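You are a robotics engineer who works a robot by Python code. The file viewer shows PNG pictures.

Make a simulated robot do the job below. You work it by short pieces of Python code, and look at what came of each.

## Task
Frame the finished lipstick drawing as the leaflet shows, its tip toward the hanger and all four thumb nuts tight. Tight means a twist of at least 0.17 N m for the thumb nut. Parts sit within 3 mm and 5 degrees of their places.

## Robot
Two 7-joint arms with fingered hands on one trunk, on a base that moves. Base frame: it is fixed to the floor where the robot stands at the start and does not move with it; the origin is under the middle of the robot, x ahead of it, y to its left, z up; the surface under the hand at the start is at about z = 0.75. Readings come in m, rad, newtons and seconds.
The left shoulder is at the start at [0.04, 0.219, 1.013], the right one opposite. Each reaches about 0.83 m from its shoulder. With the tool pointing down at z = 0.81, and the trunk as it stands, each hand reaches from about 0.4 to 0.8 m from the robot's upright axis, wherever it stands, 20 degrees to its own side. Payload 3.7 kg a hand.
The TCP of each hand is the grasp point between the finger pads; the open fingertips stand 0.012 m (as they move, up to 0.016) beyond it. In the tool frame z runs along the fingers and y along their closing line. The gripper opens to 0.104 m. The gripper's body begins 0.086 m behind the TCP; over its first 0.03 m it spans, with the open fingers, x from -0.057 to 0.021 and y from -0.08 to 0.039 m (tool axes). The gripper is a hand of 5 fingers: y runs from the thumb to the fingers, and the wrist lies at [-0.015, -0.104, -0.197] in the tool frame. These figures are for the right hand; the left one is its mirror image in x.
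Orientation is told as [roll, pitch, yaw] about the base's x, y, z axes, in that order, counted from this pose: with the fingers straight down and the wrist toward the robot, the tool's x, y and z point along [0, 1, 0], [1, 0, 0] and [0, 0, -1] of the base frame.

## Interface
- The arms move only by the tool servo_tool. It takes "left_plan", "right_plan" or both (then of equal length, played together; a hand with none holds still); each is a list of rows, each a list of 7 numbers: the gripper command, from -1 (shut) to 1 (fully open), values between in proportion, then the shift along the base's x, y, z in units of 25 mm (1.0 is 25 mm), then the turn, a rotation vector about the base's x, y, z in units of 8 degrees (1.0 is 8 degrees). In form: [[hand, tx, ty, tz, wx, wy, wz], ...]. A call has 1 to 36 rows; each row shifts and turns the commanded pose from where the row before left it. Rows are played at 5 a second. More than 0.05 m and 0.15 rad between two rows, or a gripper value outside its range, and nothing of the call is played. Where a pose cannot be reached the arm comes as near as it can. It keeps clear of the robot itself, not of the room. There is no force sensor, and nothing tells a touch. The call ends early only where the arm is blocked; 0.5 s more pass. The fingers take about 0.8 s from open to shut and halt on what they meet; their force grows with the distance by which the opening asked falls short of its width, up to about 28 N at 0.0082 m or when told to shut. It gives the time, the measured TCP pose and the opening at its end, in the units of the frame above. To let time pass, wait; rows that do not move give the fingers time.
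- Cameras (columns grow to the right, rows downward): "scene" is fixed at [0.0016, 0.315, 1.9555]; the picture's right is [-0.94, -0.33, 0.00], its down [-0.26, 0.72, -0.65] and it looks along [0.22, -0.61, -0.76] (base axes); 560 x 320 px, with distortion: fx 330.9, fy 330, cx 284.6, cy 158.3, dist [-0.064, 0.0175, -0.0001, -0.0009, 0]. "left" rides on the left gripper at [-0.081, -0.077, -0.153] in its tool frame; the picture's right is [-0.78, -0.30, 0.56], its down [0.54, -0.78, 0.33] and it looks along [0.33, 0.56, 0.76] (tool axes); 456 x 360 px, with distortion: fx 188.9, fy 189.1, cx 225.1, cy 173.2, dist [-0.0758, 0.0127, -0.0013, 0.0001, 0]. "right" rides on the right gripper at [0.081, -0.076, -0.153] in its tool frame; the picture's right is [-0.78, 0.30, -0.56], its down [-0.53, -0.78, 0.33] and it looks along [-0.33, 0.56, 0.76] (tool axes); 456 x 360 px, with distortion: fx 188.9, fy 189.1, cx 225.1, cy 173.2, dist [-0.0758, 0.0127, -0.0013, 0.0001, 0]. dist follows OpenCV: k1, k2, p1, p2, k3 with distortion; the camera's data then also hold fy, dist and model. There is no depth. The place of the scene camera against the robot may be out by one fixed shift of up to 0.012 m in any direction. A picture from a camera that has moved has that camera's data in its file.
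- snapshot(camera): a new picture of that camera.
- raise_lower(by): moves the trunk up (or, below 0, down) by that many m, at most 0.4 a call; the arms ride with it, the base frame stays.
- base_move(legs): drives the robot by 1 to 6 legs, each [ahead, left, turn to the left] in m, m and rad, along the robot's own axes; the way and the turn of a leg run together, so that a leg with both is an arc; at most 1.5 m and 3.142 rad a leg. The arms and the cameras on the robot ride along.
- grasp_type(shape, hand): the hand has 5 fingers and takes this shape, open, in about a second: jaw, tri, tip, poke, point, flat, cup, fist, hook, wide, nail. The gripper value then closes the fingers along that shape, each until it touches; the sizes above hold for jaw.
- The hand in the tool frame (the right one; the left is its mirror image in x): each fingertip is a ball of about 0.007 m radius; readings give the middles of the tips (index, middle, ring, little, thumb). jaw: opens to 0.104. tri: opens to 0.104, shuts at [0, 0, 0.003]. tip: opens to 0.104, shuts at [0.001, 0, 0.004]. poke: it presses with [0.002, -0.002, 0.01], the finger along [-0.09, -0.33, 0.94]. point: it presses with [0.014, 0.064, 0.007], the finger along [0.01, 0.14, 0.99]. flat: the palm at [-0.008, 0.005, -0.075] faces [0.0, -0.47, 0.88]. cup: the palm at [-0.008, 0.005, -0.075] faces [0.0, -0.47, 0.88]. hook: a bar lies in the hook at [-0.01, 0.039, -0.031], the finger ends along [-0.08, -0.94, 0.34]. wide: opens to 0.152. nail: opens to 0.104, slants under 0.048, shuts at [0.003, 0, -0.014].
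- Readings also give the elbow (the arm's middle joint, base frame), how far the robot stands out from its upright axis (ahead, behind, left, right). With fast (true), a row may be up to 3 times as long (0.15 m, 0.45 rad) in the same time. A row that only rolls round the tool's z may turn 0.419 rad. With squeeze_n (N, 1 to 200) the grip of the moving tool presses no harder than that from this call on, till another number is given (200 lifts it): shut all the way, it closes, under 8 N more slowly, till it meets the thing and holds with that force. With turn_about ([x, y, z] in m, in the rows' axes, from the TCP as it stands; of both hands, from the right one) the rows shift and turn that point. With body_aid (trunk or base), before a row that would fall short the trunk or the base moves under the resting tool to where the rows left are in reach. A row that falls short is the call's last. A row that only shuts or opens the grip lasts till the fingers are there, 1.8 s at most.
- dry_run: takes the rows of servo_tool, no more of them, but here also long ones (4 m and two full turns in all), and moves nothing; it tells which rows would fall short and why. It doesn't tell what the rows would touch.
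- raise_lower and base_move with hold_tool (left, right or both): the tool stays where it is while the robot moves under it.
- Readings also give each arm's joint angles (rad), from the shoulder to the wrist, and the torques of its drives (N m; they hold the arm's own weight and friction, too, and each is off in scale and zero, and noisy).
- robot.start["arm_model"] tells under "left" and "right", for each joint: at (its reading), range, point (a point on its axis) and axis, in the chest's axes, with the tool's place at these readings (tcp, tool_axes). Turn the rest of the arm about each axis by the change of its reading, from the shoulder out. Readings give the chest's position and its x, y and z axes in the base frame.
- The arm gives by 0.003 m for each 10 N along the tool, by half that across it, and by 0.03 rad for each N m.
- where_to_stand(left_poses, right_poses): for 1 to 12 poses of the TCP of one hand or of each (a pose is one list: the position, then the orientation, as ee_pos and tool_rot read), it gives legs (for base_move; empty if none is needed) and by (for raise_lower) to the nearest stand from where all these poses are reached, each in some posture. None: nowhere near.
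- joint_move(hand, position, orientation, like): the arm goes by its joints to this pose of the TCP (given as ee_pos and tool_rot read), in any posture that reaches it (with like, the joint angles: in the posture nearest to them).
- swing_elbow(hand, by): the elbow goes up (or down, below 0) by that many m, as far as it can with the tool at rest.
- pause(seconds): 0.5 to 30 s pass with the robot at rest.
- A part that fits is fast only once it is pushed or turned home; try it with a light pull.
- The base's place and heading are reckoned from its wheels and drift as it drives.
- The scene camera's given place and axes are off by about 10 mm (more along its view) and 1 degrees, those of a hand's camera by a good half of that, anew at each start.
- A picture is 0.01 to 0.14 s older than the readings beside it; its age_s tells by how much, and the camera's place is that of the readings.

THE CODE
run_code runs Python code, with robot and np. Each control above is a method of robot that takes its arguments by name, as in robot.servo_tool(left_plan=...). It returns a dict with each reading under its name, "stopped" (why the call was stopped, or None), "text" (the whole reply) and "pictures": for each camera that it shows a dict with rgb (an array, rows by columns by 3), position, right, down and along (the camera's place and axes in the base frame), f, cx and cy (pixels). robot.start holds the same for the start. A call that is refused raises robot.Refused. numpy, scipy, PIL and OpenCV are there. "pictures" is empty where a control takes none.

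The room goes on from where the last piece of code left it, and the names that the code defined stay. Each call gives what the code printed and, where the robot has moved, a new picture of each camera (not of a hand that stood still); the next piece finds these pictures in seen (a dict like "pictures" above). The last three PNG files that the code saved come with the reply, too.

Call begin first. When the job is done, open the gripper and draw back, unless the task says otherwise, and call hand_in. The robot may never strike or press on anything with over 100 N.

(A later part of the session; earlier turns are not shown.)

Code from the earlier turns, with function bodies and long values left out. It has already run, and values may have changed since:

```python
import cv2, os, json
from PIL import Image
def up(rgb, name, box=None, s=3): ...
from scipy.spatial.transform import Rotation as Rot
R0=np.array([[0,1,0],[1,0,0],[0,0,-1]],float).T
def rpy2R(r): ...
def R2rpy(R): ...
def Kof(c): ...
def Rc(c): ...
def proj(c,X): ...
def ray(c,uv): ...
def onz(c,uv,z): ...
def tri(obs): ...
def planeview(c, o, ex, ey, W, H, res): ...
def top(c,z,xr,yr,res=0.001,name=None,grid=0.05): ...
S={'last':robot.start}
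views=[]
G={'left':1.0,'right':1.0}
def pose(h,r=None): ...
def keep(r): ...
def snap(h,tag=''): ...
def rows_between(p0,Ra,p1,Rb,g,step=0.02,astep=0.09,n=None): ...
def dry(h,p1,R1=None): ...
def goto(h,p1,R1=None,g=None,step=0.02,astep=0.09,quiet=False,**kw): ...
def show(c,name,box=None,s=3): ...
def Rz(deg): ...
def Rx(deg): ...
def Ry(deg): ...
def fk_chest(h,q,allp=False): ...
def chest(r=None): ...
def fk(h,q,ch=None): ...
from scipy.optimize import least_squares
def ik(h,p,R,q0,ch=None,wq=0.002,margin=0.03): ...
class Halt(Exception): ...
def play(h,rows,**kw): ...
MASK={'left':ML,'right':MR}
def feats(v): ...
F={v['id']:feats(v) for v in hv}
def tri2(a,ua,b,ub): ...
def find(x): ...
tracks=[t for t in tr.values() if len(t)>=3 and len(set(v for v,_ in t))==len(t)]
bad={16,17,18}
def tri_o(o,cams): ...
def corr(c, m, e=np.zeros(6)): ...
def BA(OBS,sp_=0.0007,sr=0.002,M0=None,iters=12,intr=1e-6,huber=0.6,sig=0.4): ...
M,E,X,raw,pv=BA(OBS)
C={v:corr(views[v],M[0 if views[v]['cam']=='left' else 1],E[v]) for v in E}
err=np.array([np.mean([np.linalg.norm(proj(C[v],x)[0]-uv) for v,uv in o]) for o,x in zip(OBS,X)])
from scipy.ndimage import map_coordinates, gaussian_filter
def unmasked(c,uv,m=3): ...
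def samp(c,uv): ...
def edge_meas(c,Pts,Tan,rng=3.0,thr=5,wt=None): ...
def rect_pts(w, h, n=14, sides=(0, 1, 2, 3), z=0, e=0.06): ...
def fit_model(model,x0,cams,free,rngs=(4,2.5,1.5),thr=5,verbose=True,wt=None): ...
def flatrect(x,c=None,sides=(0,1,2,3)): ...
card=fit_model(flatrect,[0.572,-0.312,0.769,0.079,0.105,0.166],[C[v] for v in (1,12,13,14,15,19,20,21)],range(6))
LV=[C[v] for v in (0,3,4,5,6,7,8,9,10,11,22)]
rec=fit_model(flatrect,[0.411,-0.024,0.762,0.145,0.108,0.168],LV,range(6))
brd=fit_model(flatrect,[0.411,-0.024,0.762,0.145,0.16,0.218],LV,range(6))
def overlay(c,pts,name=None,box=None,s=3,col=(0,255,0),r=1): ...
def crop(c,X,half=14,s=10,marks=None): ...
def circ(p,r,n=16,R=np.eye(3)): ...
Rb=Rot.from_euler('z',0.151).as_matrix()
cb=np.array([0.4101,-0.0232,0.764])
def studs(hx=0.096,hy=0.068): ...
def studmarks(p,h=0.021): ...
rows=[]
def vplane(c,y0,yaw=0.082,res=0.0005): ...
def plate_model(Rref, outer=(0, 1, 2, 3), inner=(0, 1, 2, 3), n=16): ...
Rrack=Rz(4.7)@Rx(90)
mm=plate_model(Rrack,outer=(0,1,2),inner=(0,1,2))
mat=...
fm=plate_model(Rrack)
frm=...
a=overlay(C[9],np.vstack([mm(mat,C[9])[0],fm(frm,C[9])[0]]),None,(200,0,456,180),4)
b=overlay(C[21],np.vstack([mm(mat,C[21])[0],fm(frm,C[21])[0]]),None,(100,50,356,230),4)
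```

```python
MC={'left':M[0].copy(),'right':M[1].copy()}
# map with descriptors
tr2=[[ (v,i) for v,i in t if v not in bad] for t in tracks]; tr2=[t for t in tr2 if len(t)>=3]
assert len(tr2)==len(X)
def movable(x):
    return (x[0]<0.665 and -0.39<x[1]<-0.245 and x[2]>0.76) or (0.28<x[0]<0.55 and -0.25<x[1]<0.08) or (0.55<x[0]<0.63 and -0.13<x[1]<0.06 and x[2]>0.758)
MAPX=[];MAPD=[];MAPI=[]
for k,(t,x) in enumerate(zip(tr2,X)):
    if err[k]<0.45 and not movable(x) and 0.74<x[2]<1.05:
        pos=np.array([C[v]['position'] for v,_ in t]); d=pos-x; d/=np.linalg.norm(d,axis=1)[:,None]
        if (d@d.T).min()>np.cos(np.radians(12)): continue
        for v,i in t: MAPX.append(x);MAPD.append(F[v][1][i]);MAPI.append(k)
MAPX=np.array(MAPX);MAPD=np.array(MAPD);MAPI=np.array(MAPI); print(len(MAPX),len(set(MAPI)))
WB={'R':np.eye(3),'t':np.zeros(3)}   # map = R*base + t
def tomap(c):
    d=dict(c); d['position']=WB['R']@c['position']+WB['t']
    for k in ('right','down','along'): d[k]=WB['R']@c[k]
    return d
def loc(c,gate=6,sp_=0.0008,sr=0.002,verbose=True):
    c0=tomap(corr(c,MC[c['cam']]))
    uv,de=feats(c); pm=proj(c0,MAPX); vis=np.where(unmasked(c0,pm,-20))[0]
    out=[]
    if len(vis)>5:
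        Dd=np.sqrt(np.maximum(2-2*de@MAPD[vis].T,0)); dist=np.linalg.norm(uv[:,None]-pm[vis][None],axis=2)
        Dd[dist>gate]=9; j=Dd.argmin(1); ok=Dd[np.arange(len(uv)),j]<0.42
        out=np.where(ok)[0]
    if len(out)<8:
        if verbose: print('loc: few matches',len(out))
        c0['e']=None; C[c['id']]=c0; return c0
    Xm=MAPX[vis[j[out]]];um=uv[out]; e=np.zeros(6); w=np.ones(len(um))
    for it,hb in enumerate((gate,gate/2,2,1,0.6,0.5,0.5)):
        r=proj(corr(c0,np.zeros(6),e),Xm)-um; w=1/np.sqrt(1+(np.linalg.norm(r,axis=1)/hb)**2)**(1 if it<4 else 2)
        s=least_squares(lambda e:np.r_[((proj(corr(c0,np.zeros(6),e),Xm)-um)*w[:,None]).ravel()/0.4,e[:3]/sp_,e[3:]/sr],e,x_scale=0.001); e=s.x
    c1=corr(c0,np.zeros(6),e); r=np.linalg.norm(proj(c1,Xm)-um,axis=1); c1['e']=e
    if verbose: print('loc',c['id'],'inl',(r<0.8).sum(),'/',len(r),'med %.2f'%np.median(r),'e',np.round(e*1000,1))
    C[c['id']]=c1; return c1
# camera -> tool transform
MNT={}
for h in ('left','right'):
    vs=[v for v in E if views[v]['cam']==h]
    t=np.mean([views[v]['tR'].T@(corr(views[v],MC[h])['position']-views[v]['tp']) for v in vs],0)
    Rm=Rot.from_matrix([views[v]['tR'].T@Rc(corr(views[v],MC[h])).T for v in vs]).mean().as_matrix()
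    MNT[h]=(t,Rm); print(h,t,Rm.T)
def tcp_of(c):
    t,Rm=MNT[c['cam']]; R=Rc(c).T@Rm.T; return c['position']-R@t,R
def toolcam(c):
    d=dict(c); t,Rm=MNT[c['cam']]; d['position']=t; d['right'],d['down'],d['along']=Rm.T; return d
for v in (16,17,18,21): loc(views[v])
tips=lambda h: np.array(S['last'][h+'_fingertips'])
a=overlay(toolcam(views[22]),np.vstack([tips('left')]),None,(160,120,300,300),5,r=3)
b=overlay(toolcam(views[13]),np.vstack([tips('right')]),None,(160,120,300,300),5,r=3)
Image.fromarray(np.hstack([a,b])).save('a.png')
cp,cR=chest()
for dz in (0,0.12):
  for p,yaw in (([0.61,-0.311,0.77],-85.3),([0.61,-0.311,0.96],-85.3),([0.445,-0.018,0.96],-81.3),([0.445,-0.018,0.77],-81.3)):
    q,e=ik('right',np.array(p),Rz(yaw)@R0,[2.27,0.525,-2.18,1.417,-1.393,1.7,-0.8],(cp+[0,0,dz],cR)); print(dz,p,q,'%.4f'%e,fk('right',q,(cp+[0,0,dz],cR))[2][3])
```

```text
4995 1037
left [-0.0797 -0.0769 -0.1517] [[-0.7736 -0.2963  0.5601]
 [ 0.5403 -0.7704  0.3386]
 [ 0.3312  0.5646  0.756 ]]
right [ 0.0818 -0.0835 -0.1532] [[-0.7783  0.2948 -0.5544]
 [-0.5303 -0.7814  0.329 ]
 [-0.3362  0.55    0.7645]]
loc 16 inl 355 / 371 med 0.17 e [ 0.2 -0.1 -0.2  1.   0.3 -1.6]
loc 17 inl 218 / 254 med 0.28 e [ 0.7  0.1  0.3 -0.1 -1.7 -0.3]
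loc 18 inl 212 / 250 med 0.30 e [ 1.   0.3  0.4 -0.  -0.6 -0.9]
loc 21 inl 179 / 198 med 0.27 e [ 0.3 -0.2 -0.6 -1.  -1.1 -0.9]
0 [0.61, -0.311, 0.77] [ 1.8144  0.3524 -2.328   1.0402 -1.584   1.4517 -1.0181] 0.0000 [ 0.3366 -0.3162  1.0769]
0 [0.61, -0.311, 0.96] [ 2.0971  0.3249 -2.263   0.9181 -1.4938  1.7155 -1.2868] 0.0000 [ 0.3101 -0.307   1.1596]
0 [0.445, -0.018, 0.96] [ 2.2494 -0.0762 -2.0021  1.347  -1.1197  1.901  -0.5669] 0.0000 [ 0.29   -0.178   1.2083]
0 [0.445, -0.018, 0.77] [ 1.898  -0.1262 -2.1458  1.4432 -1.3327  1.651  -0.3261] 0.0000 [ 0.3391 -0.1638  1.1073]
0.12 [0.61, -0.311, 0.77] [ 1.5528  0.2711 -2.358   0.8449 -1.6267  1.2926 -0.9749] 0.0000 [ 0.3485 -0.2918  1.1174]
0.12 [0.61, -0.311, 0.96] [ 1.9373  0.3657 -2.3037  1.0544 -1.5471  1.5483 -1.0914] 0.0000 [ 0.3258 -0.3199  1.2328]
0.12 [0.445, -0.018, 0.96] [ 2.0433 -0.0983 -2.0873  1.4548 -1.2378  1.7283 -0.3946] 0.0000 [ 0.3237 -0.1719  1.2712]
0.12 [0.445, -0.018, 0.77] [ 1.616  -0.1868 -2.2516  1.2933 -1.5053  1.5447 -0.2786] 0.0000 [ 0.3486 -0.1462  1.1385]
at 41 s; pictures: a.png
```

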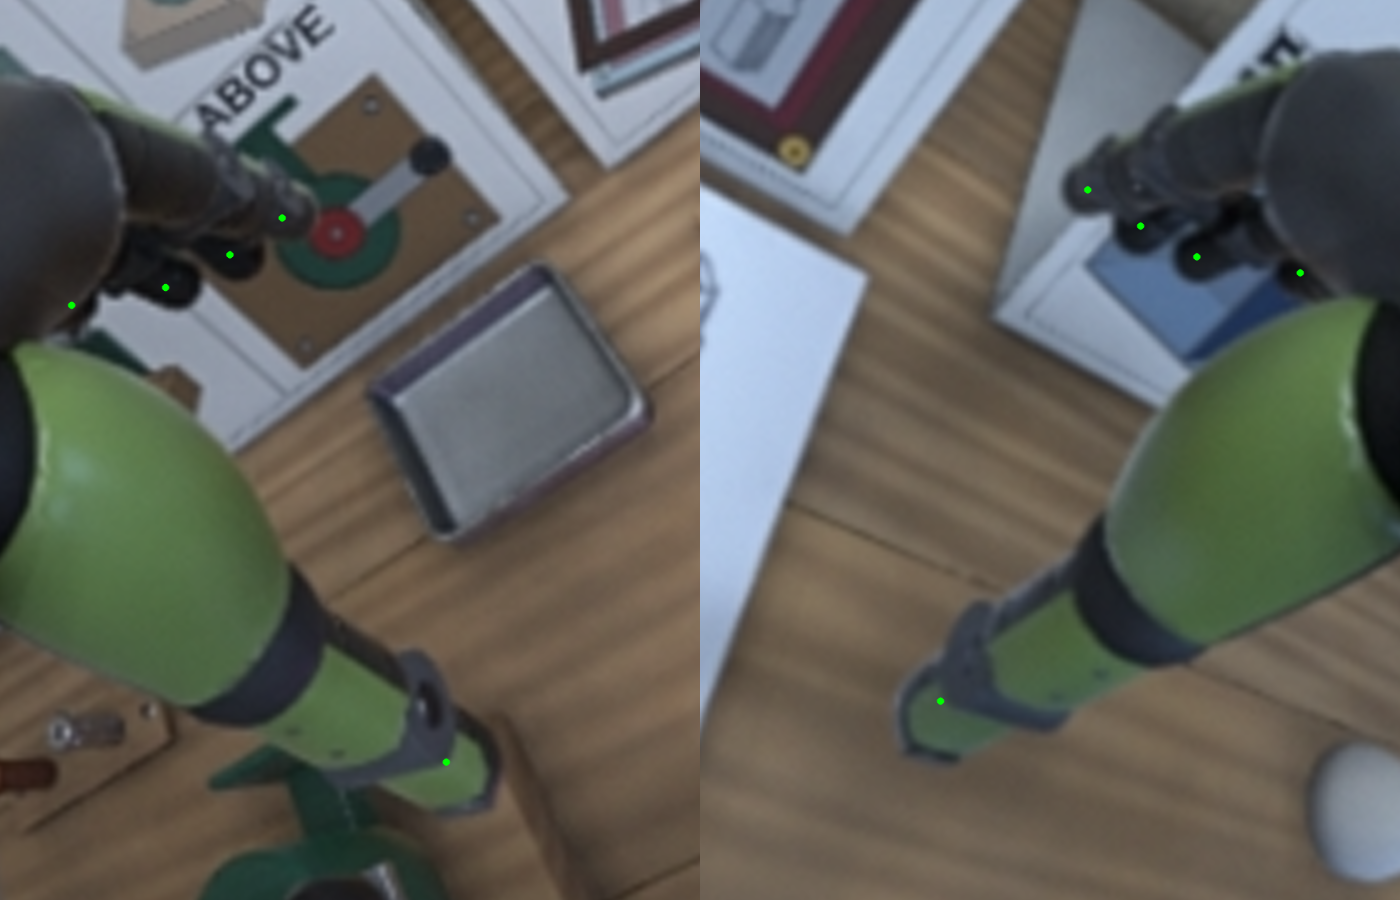

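```python
def st(h=None):
    r=S['last']
    for k in (['left','right'] if h is None else [h]): print(k,r[k+'_ee_pos'],np.round(np.degrees(r[k+'_tool_rot']),1),'open',r[k+'_opening'],'elbow',r[k+'_elbow'],'q',r[k+'_joint angles'])
    print('out',r['stands out'],'base',r['robot x, y, heading'],'chest',r['chest position'],'t',r['time_s'])
def chk(r):
    keep(r)
    if r['stopped']: print('STOPPED',r['stopped']); raise Halt(r['stopped'])
    return r
chk(robot.raise_lower(by=0.10)); st()
goto('left',[0.52,0.13,1.06],Ry(-45)@R0); st('left')
r=chk(robot.swing_elbow(hand='left',by=-0.22)); st('left')
```

```text
left [0.4999, 0.1307, 1.0585] [-0.3  0.   0. ] open 0.1036 elbow [0.29, 0.4084, 1.171] q [1.765, 0.7, -1.344, 1.909, 1.225, -1.611, 1.168]
right [0.4514, -0.1515, 1.0967] [ -0.3  39.9 179.9] open 0.1037 elbow [0.2222, -0.3705, 1.3299] q [2.468, 0.545, -2.105, 1.752, -0.883, 1.447, 0.965]
out [0.576, 0.371, 0.477, 0.444] base [0.0008, 0.0026, -0.005] chest [0.0022, -0.0002, 1.1172] t 42.8
left at [0.5183 0.1302 1.0612] err mm [-1.7  0.2  1.2] deg [0.2  0.14 0.15] open 0.1036 q [1.567, 0.815, -1.543, 2.347, 0.155, -1.539, 1.543]
left [0.5183, 0.1302, 1.0612] [  0.3 -44.9  -0.1] open 0.1036 elbow [0.2714, 0.4363, 1.1211] q [1.567, 0.815, -1.543, 2.347, 0.155, -1.539, 1.543]
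out [0.572, 0.369, 0.499, 0.444] base [0.0008, 0.0026, -0.005] chest [0.0012, -0.0008, 1.1207] t 45.2
left [0.5187, 0.129, 1.0609] [  0.5 -45.   -0.4] open 0.1036 elbow [0.2439, 0.3261, 0.9085] q [0.696, 0.377, -0.562, 2.347, -0.131, -1.545, 0.653]
out [0.573, 0.369, 0.398, 0.445] base [0.0008, 0.0026, -0.005] chest [0.0011, -0.0012, 1.1211] t 47.2
at 47 s; pictures: scene, right, left
```

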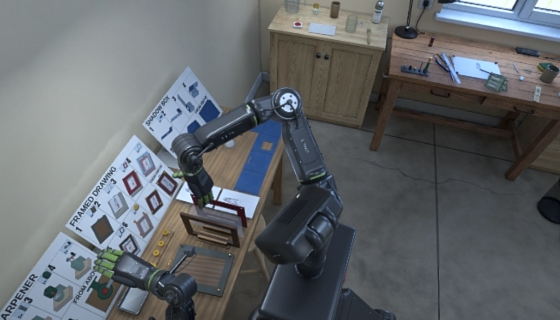

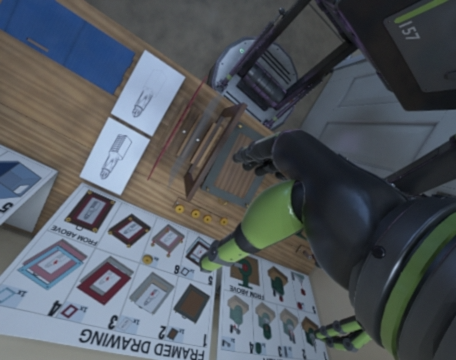

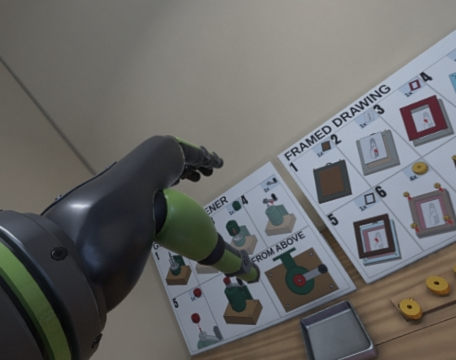

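```python
def gleft(p1,R1=None,lim=0.475,chunk=2,step=0.02,astep=0.09):
    p0,Ra=pose('left'); R1=Ra if R1 is None else R1
    rows=rows_between(p0,Ra,p1,R1,G['left'],step,astep)
    for i in range(0,len(rows),chunk):
        r=play('left',rows[i:i+chunk])
        out=r['stands out'][2]+r['robot x, y, heading'][1]
        if out>lim:
            print('left stands out',out,'-> elbow down'); r=chk(robot.swing_elbow(hand='left',by=-0.06))
            if r['stands out'][2]+r['robot x, y, heading'][1]>lim: st('left'); raise Halt('wall')
    st('left')
gleft([0.54,0.28,1.04],Rz(-15)@Ry(-40)@R0)
Rcard=Rz(-90+np.degrees(card[3]))@R0
pg=np.array(card[:3])+Rz(np.degrees(card[3]))@[0.035,0,0]; print(pg)
print(dry('right',[0.55,-0.25,1.03],Rcard))
```

```text
left stands out 0.4846 -> elbow down
left [0.5403, 0.2804, 1.0401] [ -0.4 -40.3 -14.7] open 0.1036 elbow [0.1921, 0.3439, 0.8713] q [0.483, 0.393, 0.244, 2.138, 0.716, -1.328, -0.101]
out [0.603, 0.369, 0.411, 0.444] base [0.0008, 0.0026, -0.007] chest [0.0012, -0.0007, 1.1208] t 52.6
[ 0.6097 -0.3111  0.7692]
every row is in reach
right fingertips at the last pose, as now bent (base frame): [[0.562, -0.307, 1.029], [0.545, -0.309, 1.028], [0.529, -0.311, 1.032], [0.513, -0.31, 1.051], [0.546, -0.191, 1.03]]
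at 53 s; pictures: scene, left
```

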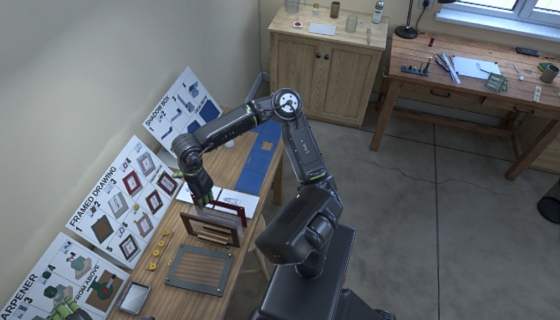

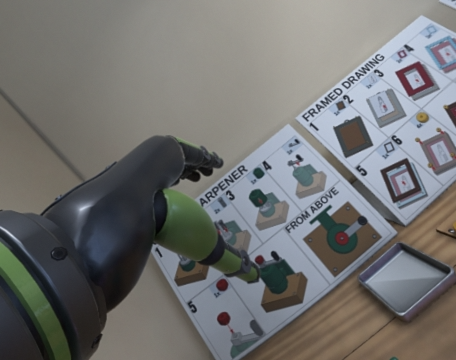

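```python
goto('right',[0.56,-0.28,1.03],Rcard); 
chk(robot.grasp_type(shape='wide',hand='right'))
def grip(h,g,n=1,**kw):
    G[h]=g; r=play(h,[[g,0,0,0,0,0,0]]*n,**kw); return r
for g in (1,0.7,0.55,0.4,0.3,0.7):
    r=grip('right',g,2); print(g,r['right_opening'],r['right_fingertips'])
st()
```

```text
right at [ 0.5606 -0.279   1.0329] err mm [0.6 1.  2.9] deg [0.15 0.3  0.05] open 0.1037 q [2.149, 0.431, -2.217, 1.3, -1.501, 1.744, -1.012]
1 0.1516 [[0.0061, 0.0816, -0.014], [-0.0102, 0.0831, -0.0128], [-0.0276, 0.0836, -0.0171], [-0.0449, 0.076, -0.0358], [-0.0004, -0.0845, -0.0147]]
0.7 0.1285 [[0.0061, 0.0712, -0.0053], [-0.0118, 0.0724, -0.004], [-0.0275, 0.0729, -0.007], [-0.0434, 0.0676, -0.0283], [0.0002, -0.0706, -0.0049]]
0.55 0.1175 [[0.0058, 0.0659, -0.0009], [-0.0104, 0.0659, -0.0003], [-0.027, 0.0668, -0.0037], [-0.0446, 0.0638, -0.024], [-0.0002, -0.0676, -0.002]]
0.4 0.1054 [[0.0064, 0.0591, 0.0023], [-0.0108, 0.0601, 0.0031], [-0.0275, 0.0601, -0.0012], [-0.0431, 0.0583, -0.0204], [-0.0006, -0.06, 0.0009]]
0.3 0.0936 [[0.0052, 0.0557, 0.0043], [-0.0115, 0.0567, 0.0044], [-0.0272, 0.0568, 0.0], [-0.0433, 0.0546, -0.0183], [0.0005, -0.057, 0.0016]]
0.7 0.1291 [[0.0062, 0.0705, -0.0047], [-0.0112, 0.0723, -0.003], [-0.027, 0.0718, -0.0086], [-0.0433, 0.0669, -0.0274], [0.0004, -0.0718, -0.0057]]
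left [0.5403, 0.2805, 1.0402] [ -0.3 -40.3 -14.6] open 0.1036 elbow [0.1929, 0.3444, 0.8717] q [0.483, 0.393, 0.244, 2.14, 0.714, -1.33, -0.099]
right [0.5607, -0.2789, 1.0312] [  0.    0.3 -85.5] open 0.1291 elbow [0.2956, -0.3398, 1.2732] q [2.149, 0.431, -2.217, 1.302, -1.501, 1.74, -1.007]
out [0.603, 0.369, 0.411, 0.417] base [0.0008, 0.0026, -0.005] chest [0.0027, -0.0007, 1.1199] t 65.1
at 65 s; pictures: scene, right
```

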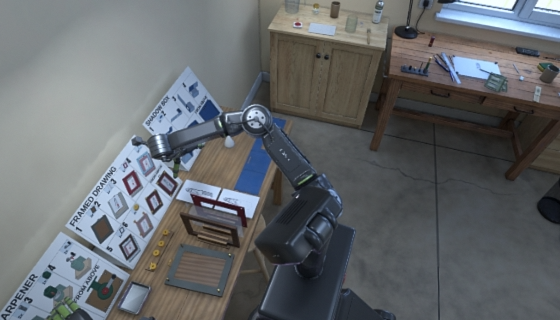

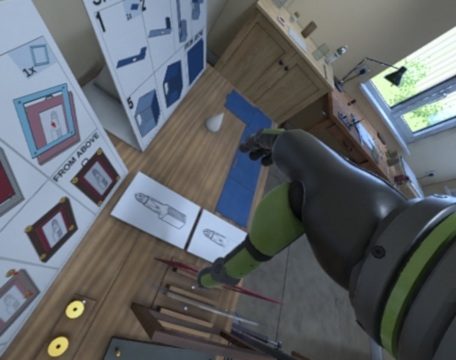

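```python
def look(h,verbose=True,**kw):
    c=loc(snap(h),verbose=verbose,**kw); p,R=tcp_of(c); c['p'],c['R']=p,R
    if verbose: print(' tcp(map)',p,'rpy',np.round(np.degrees(R2rpy(R)),2),' read',WB['R']@c['tp']+WB['t'])
    return c
goto('right',[0.612,-0.311,0.95],Rcard); c1=look('right')
goto('right',[0.612,-0.311,0.83],Rcard); c2=look('right')
show(c2,'a.png')
s_=snap('scene'); show(s_,'b.png',(120,100,320,280),5)
```

```text
right at [ 0.6129 -0.3124  0.9499] err mm [ 0.9 -1.4 -0.1] deg [ 0.02 -0.23 -0.18] open 0.1291 q [1.922, 0.396, -2.222, 1.058, -1.613, 1.595, -1.096]
loc 23 inl 44 / 89 med 0.82 e [ 1.4  1.   1.4  0.2  0.4 -0.6]
 tcp(map) [ 0.6124 -0.3132  0.9506] rpy [  0.28   0.04 -85.45]  read [ 0.6129 -0.3124  0.9499]
right at [ 0.6108 -0.3125  0.831 ] err mm [-1.2 -1.5  1. ] deg [-0.13  0.16  0.22] open 0.1291 q [1.676, 0.386, -2.187, 1.011, -1.742, 1.47, -0.997]
loc 24 inl 18 / 42 med 1.03 e [ 0.8 -0.4  1.5 -1.3  0.5 -1. ]
 tcp(map) [ 0.6103 -0.313   0.8313] rpy [ -0.23  -0.12 -85.01]  read [ 0.6108 -0.3125  0.831 ]
at 68 s; pictures: scene, right, a.png, b.png
```

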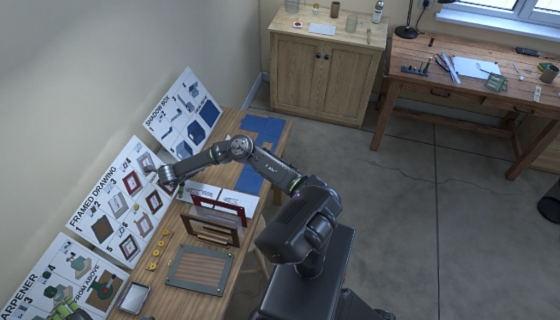

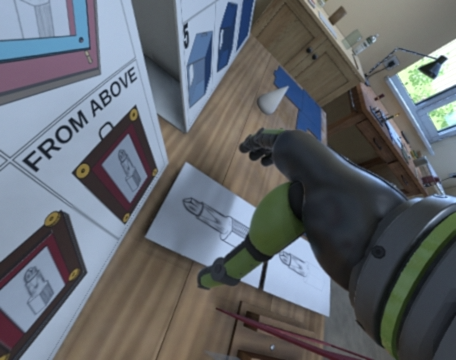

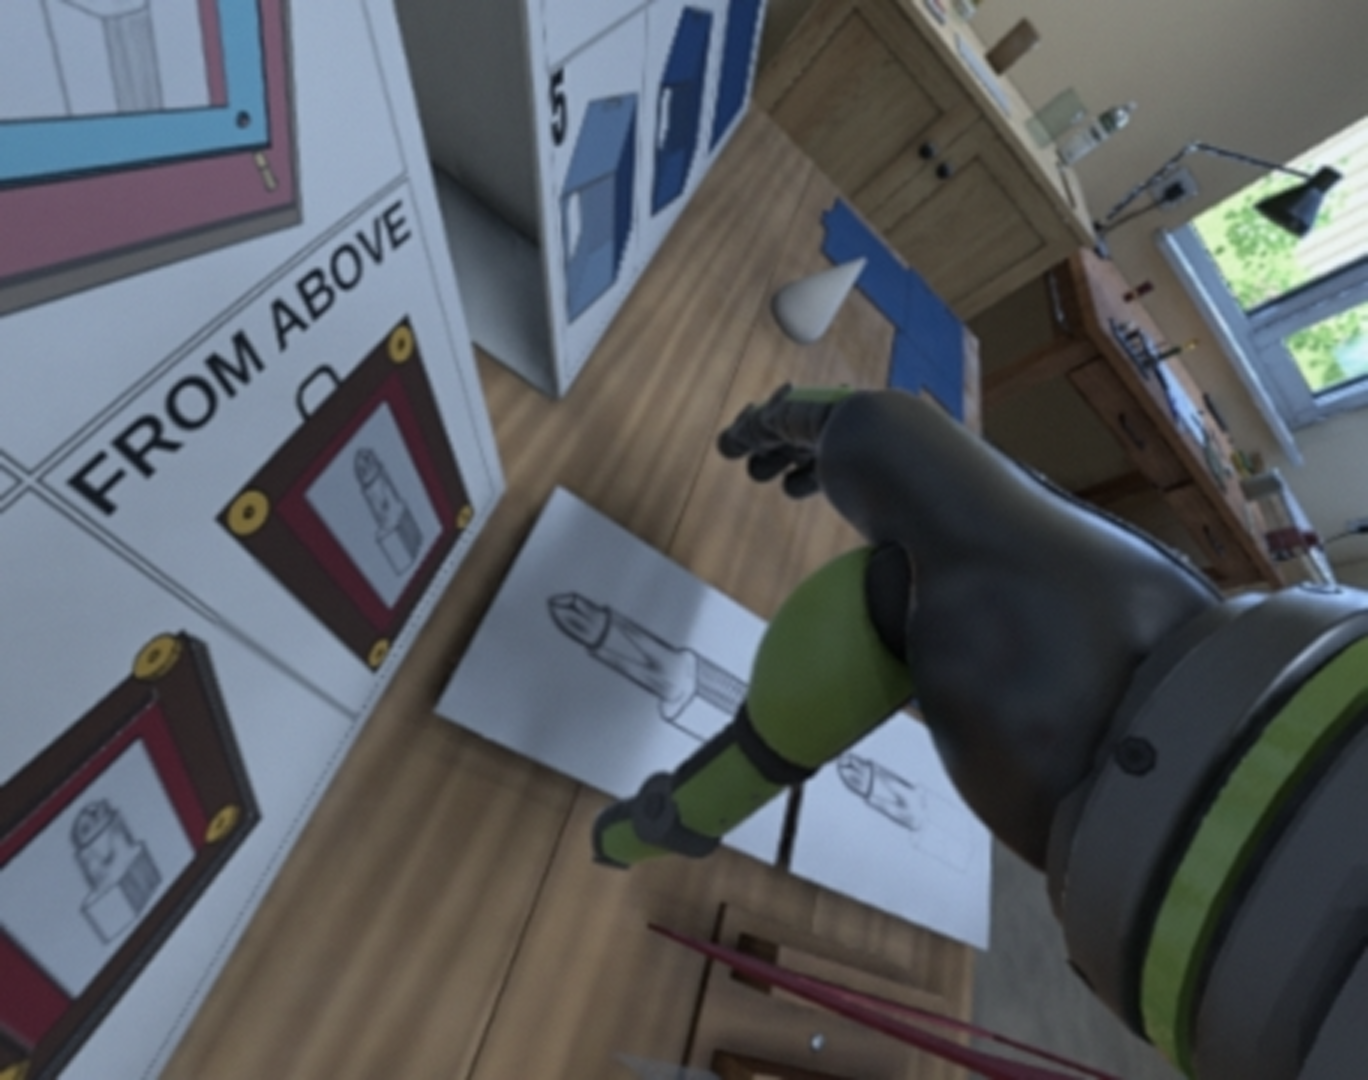

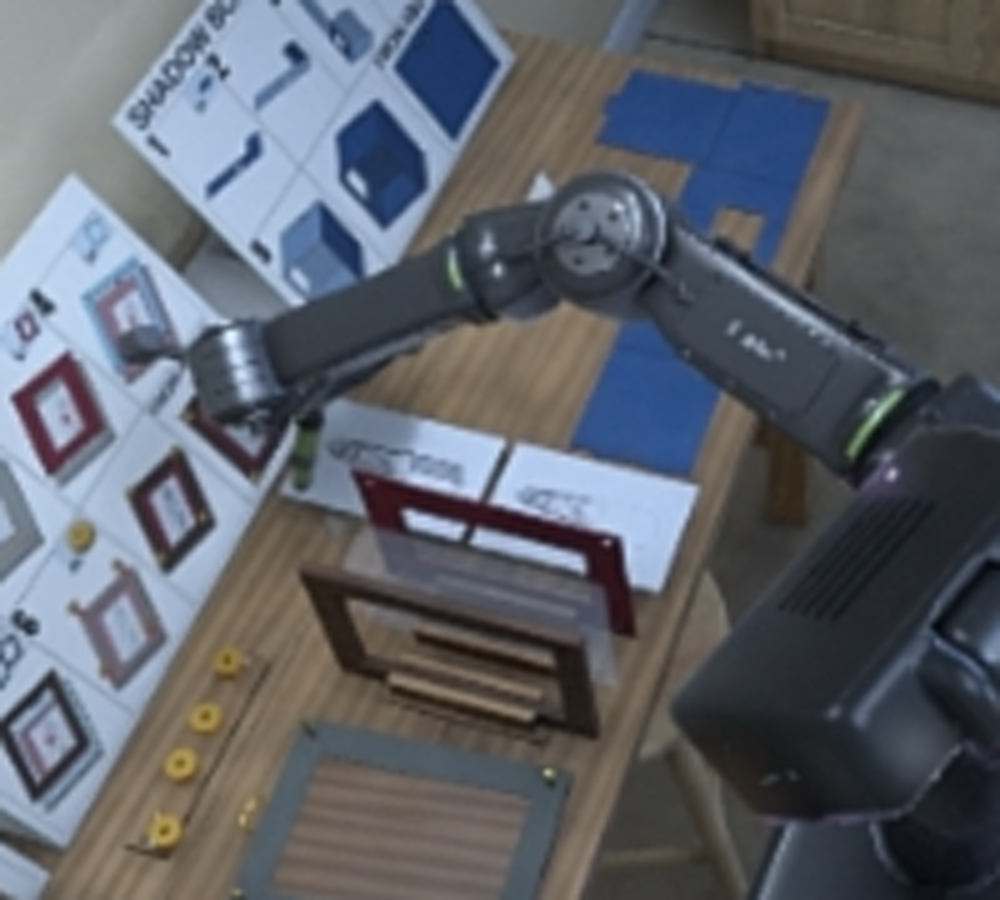

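```python
U=np.unique(MAPX,axis=0); sel=(U[:,0]>0.64)&(U[:,1]>-0.35)&(U[:,1]<0.07)&(U[:,2]>0.765)
Q=U[sel]
for it in range(4):
    m0=Q.mean(0); nrm=np.linalg.svd(Q-m0)[2][2]; d=(Q-m0)@nrm; Q=Q[np.abs(d)<2.5*d.std()]
nrm*=np.sign(nrm[2]); LP=(m0,nrm); print(m0,nrm,d.std(),len(Q))
cam=np.array([0.612,-0.311,0.7705])+Rcard@MNT['right'][0]; print(cam,(cam-m0)@nrm)
cf=fit_model(flatrect,card,[c1,c2],[0,1,3])
```

```text
[ 0.7413 -0.1428  0.8926] [-0.8628 -0.0679  0.501 ] 0.0006925250592366028 474
[ 0.6867 -0.2211  0.9237] 0.06796726694754943
fit [ 0.5749 -0.3139  0.7692  0.0816  0.1054  0.1655] n 79 med px 0.10
at 68 s; pictures: none, as the robot has not moved
```

```python
def rel(h,d=(0,0,0),w=(0,0,0),g=None,step=0.015,astep=0.08,n=None,**kw):
    if g is not None: G[h]=g
    return play(h,rows_between(np.zeros(3),np.eye(3),np.array(d,float),Rot.from_rotvec(np.radians(w)).as_matrix(),G[h],step,astep,n),**kw)
rel('right',[0,0.0015,-0.045]); c1=look('right')
rel('right',[0,0,-0.0155],step=0.008); c2=look('right')
r=grip('right',0.52,2); c3=look('right'); print(r['right_opening'])
T=c3['p']+tips('right')@c3['R'].T; print(T)
overlay(c3,np.vstack([flatrect(card)[0],T]),'a.png',(120,100,340,320),5);
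```

```text
loc 26 inl 9 / 24 med 1.01 e [ 0.4  0.   0.7 -0.1  0.1 -0. ]
 tcp(map) [ 0.6101 -0.3107  0.7873] rpy [ -0.23  -0.18 -85.07]  read [ 0.6114 -0.3096  0.7864]
loc 27 inl 7 / 11 med 0.74 e [ 1.  -0.  -0.6  0.6 -0.4 -0.5]
 tcp(map) [ 0.6099 -0.3111  0.7705] rpy [ -0.22  -0.1  -84.98]  read [ 0.6122 -0.31    0.7717]
loc 28 inl 5 / 11 med 1.02 e [ 0.8  0.3 -0.4  0.8 -0.1  0.1]
 tcp(map) [ 0.6096 -0.311   0.7708] rpy [ -0.24  -0.1  -84.95]  read [ 0.6121 -0.3102  0.7718]
0.117
[[ 0.6214 -0.3742  0.7707]
 [ 0.6043 -0.3774  0.7698]
 [ 0.5888 -0.3796  0.7748]
 [ 0.5725 -0.376   0.7936]
 [ 0.6037 -0.2459  0.7727]]
at 72 s; pictures: scene, right, a.png
```

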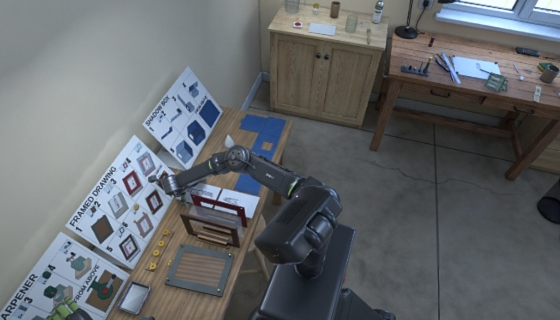

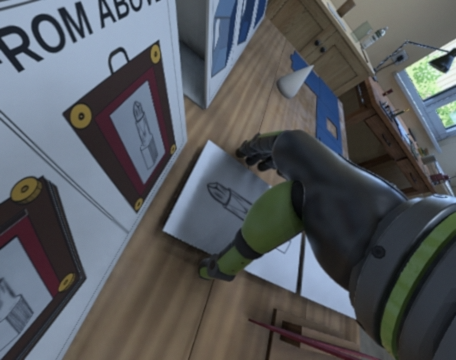

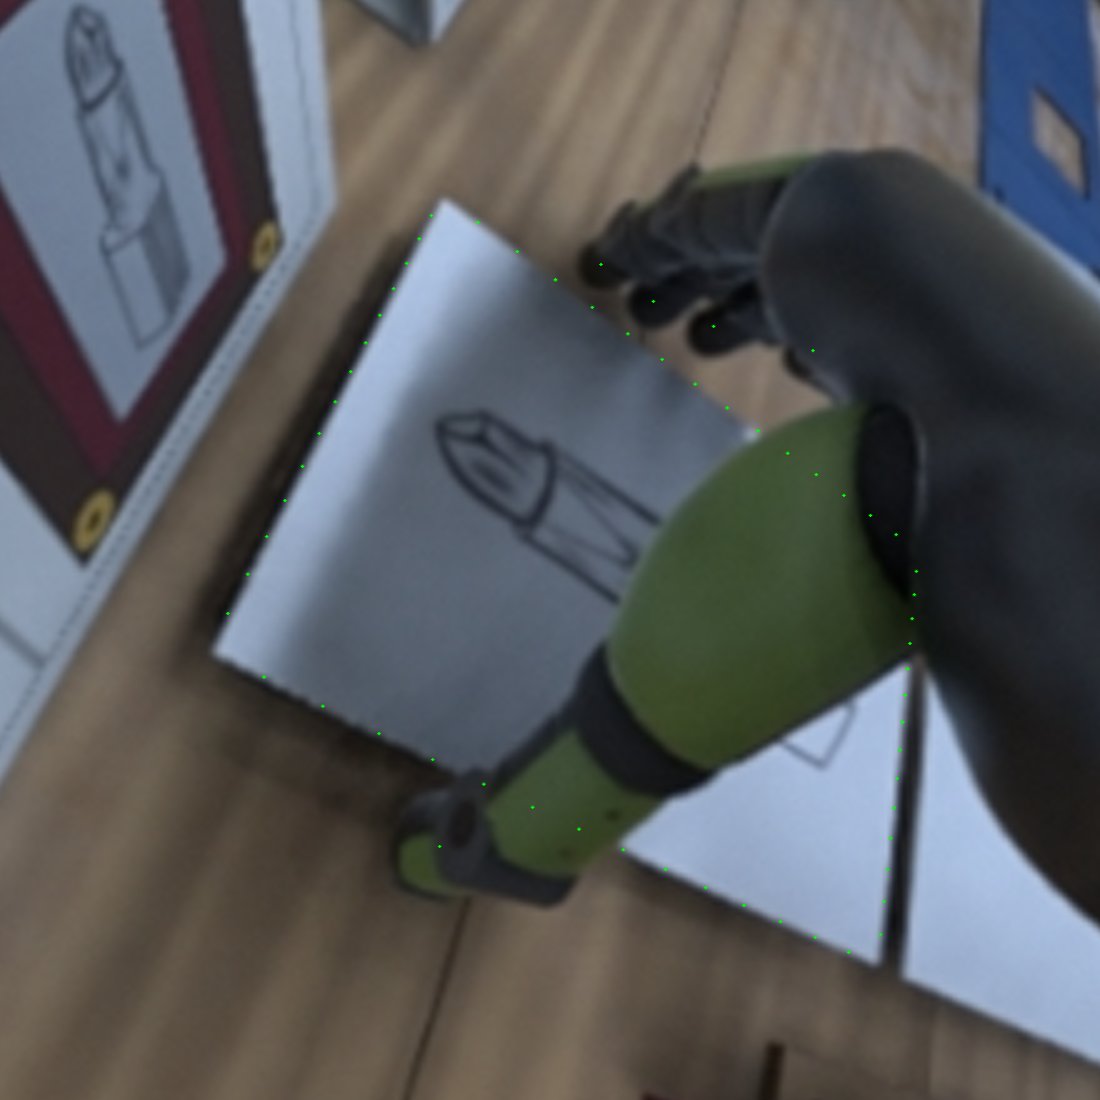

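```python
rel('right',[0,0,-0.001])
r=grip('right',0.15,1,squeeze_n=4); print(r['right_opening'],r['right_fingertips'])
r=grip('right',0.15,3); print(r['right_opening'],r['right_fingertips'])
c1=look('right')
rel('right',[0,0,0.015],step=0.005); c2=look('right'); print(S['last']['right_opening'])
a=overlay(c1,np.vstack([flatrect(card)[0]]),None,(140,110,320,320),4)
b=overlay(c2,np.vstack([flatrect(card)[0]+[0,0,0.015]]),None,(140,110,320,320),4)
Image.fromarray(np.hstack([a,b])).save('a.png')
```

```text
0.1029 [[0.0059, 0.0597, 0.003], [-0.0107, 0.0561, 0.0036], [-0.028, 0.0556, -0.0002], [-0.0426, 0.0534, -0.0167], [0.0003, -0.0612, 0.0007]]
0.1016 [[0.0059, 0.0597, 0.003], [-0.0107, 0.0561, 0.0036], [-0.028, 0.0556, -0.0002], [-0.0426, 0.0534, -0.0167], [0.0003, -0.0612, 0.0007]]
loc 29 inl 7 / 19 med 1.53 e [ 0.8  0.6 -0.3 -0.2  0.2 -0.2]
 tcp(map) [ 0.6097 -0.3108  0.7705] rpy [ -0.24  -0.05 -84.96]  read [ 0.6123 -0.3095  0.77  ]
loc 30 inl 10 / 20 med 0.76 e [ 0.5 -0.2  0.7 -0.6  0.2 -0.7]
 tcp(map) [ 0.6095 -0.3104  0.7855] rpy [ -0.23  -0.14 -85.02]  read [ 0.6116 -0.3099  0.7854]
0.0919
at 75 s; pictures: scene, right, a.png
```

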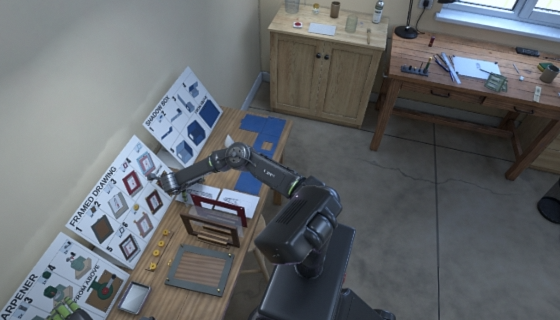

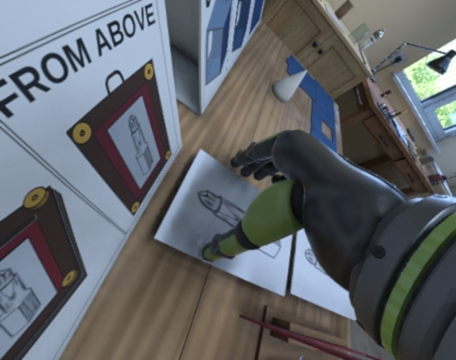

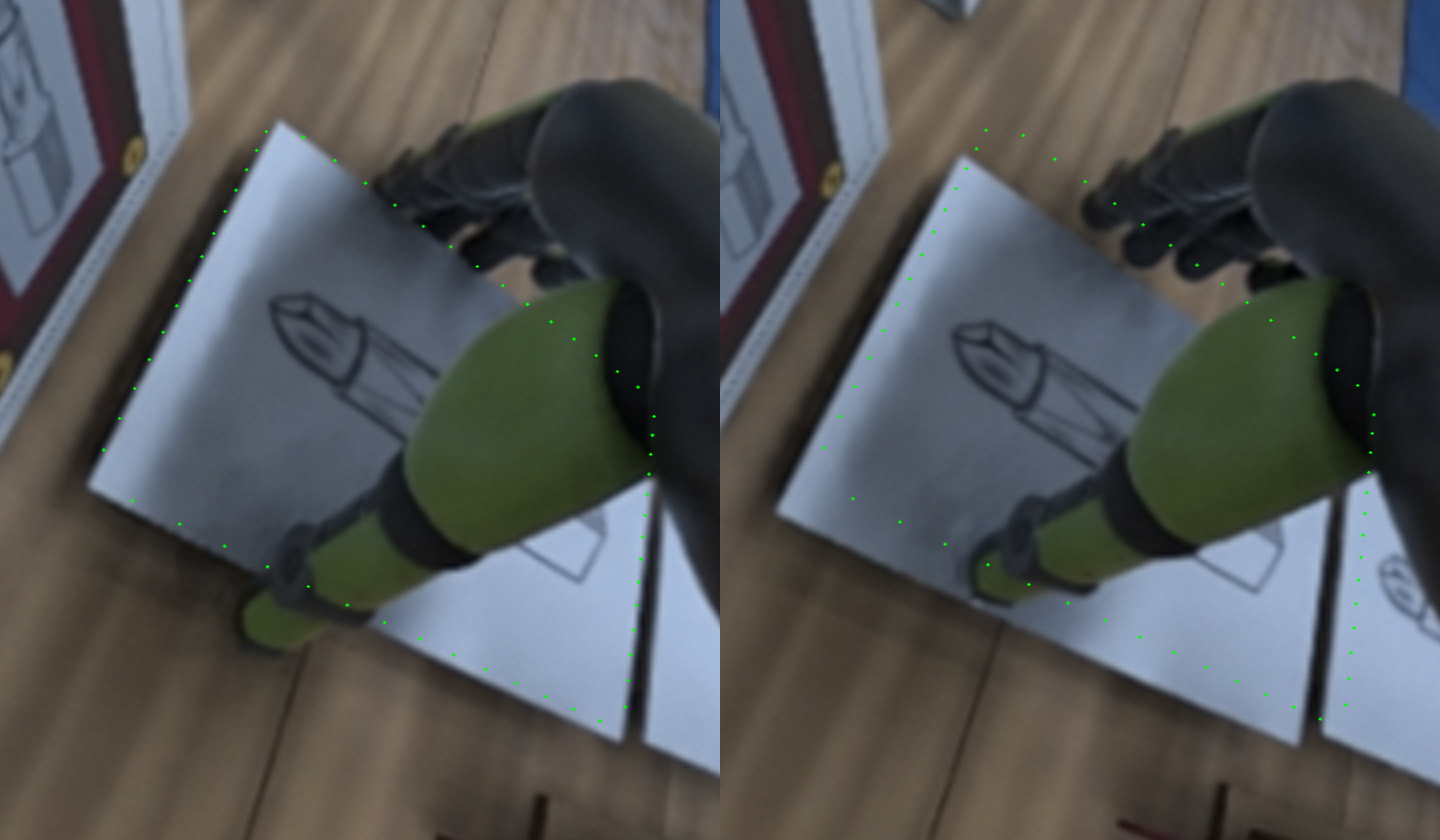

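```python
rel('right',[0,0,0.02]); grip('right',0.7,2); rel('right',[0,0,0.04]); c3=look('right')
cf=fit_model(flatrect,card,[c3],[0,1,3])
ims=[top(C[v],0.769,(0.47,0.68),(-0.39,-0.24),0.0003,grid=0) for v in (28,29,30,c3['id'])]
for im in ims:
    for p in flatrect(card)[0]: cv2.circle(im,(int(round((-0.24-p[1])/0.0003)),int(round((0.68-p[0])/0.0003))),1,(0,255,0),-1)
Image.fromarray(np.hstack(ims)).save('a.png')
```

```text
loc 31 inl 16 / 46 med 1.06 e [ 0.7  0.2  0.7 -0.3  0.4  0.2]
 tcp(map) [ 0.6104 -0.3101  0.8447] rpy [ -0.17  -0.18 -84.95]  read [ 0.6118 -0.3082  0.8441]
fit [ 0.5749 -0.308   0.7692  0.0816  0.1054  0.1655] n 36 med px 0.06
at 78 s; pictures: scene, right, a.png
```

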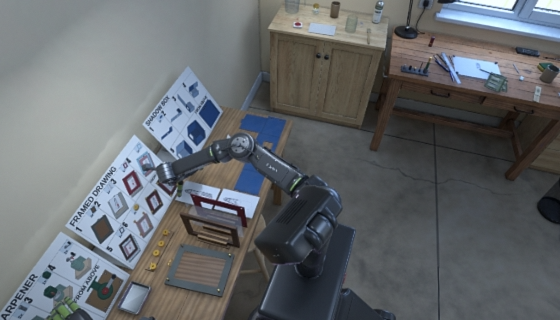

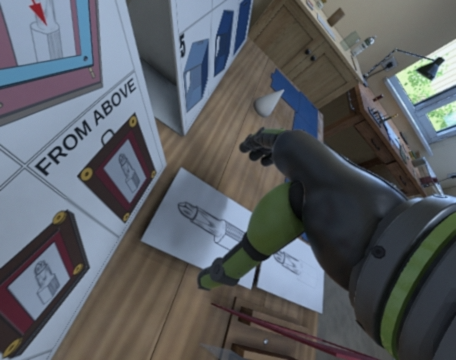

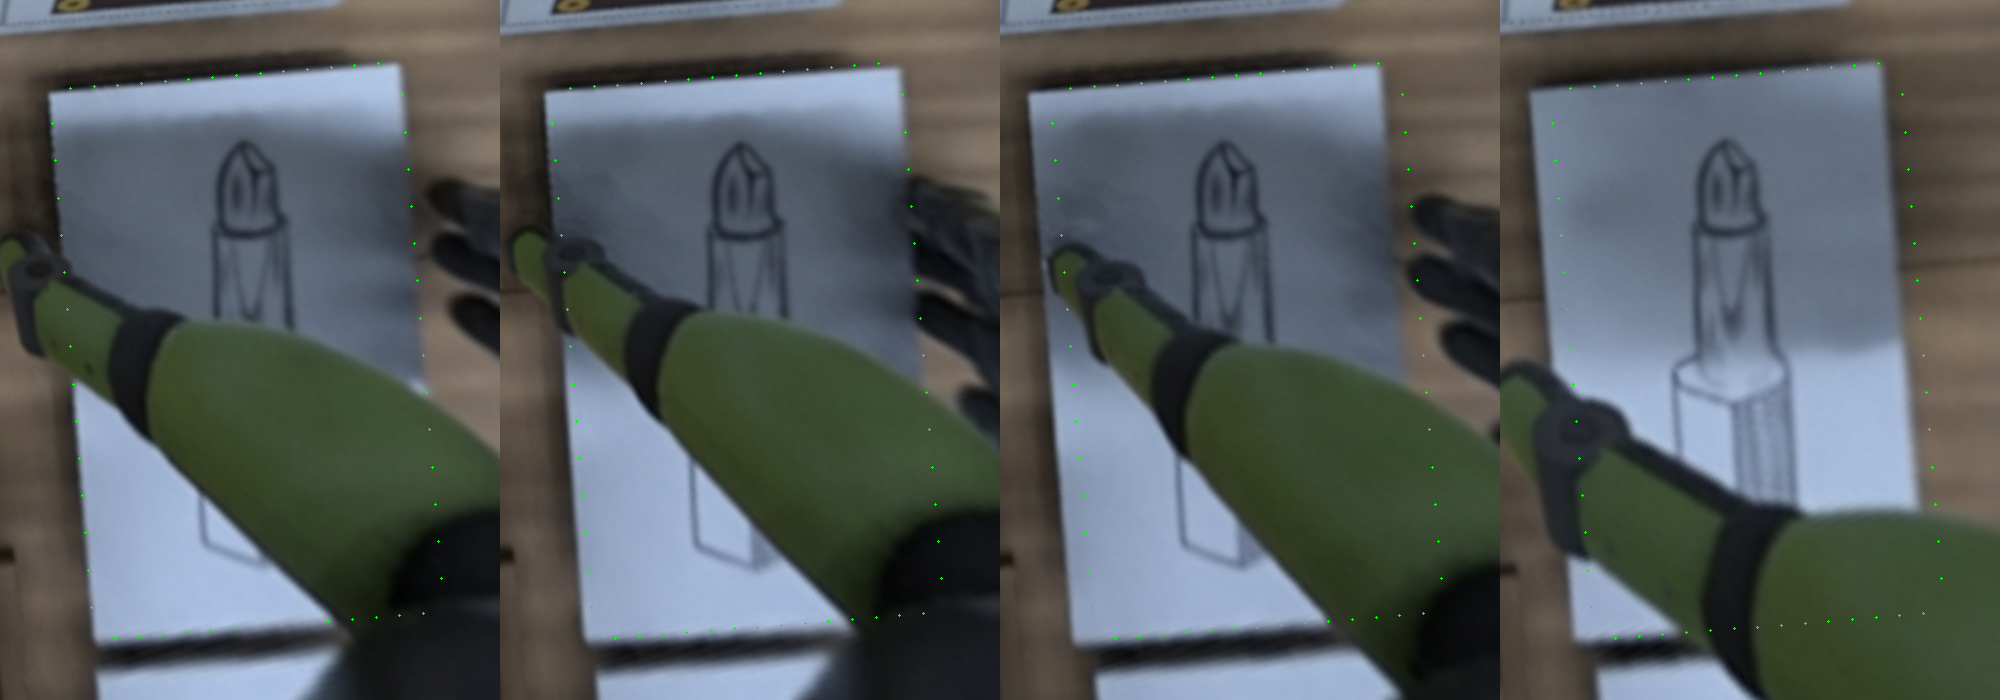

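```python
card=cf.copy()
goto('right',[0.612,-0.311,1.0],Rcard)
Rv=Rz(-115)@R0
print(dry('right',[0.56,-0.13,1.02],Rv))
goto('right',[0.56,-0.13,1.02],Rv)
gleft([0.52,0.14,1.05],Rz(-20)@Ry(-45)@R0)
grip('right',0.4,2)
cl=look('left'); cr=look('right')
def side(cl,pr,Rr,x0=0.0,res=0.0003,yr=(-0.12,0.10),zr=(-0.16,0.03),tp=None):
    W=int((yr[1]-yr[0])/res);H=int((zr[1]-zr[0])/res)
    im=planeview(cl,pr+Rr@[x0,yr[0],zr[0]],Rr[:,1],Rr[:,2],W,H,res).copy()
    im=(255*(im/255.)**0.7).astype(np.uint8)
    for y in np.arange(np.ceil(yr[0]*50)/50,yr[1],0.02):
        for z in np.arange(np.ceil(zr[0]*50)/50,zr[1],0.02):
            cv2.drawMarker(im,(int((y-yr[0])/res),int((z-zr[0])/res)),(255,0,0) if abs(y)<1e-6 or abs(z)<1e-6 else (0,255,255),cv2.MARKER_CROSS,5,1)
    if tp is not None:
        for t in tp: cv2.circle(im,(int((t[1]-yr[0])/res),int((t[2]-zr[0])/res)),int(0.007/res),(255,255,0),1)
    return im
print('left cam in right tool frame',cr['R'].T@(cl['position']-cr['p']))
Image.fromarray(side(cl,cr['p'],cr['R'],tp=tips('right')[[0,4]])).save('a.png'); show(cl,'b.png')
```

```text
right at [ 0.6116 -0.3126  1.0008] err mm [-0.4 -1.6  0.8] deg [-0.19  0.27 -0.18] open 0.1291 q [1.95, 0.41, -2.101, 1.019, -1.674, 1.717, -1.176]
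every row is in reach
right fingertips at the last pose, as now bent (base frame): [[0.535, -0.197, 1.024], [0.52, -0.19, 1.023], [0.505, -0.184, 1.026], [0.494, -0.172, 1.044], [0.59, -0.065, 1.025]]
right at [ 0.5579 -0.1292  1.0197] err mm [-2.1  0.8 -0.3] deg [-0.4  -0.19  0.24] open 0.1291 q [1.974, -0.079, -2.274, 0.709, -1.117, 2.011, -0.609]
left [0.5204, 0.1373, 1.0491] [  0.3 -44.9 -20.3] open 0.1036 elbow [0.2014, 0.2839, 0.8597] q [0.483, 0.222, -0.098, 2.316, 0.401, -1.295, 0.086]
out [0.646, 0.369, 0.345, 0.279] base [0.0008, 0.0026, -0.005] chest [0.0023, 0.001, 1.1205] t 86.6
loc 32 inl 327 / 363 med 0.29 e [ 0.7  0.5 -1.5 -1.1  1.4  0.8]
 tcp(map) [0.5202 0.1379 1.0489] rpy [  0.1  -44.83 -20.27]  read [0.5205 0.1375 1.049 ]
loc 33 inl 67 / 118 med 0.67 e [ 1.5  0.6  0.5  0.7 -1.4 -0.4]
 tcp(map) [ 0.5585 -0.1315  1.0194] rpy [   0.39   -0.26 -114.82]  read [ 0.5596 -0.1305  1.0201]
left cam in right tool frame [-0.3018 -0.1355 -0.0855]
at 88 s; pictures: scene, right, left, a.png, b.png
```

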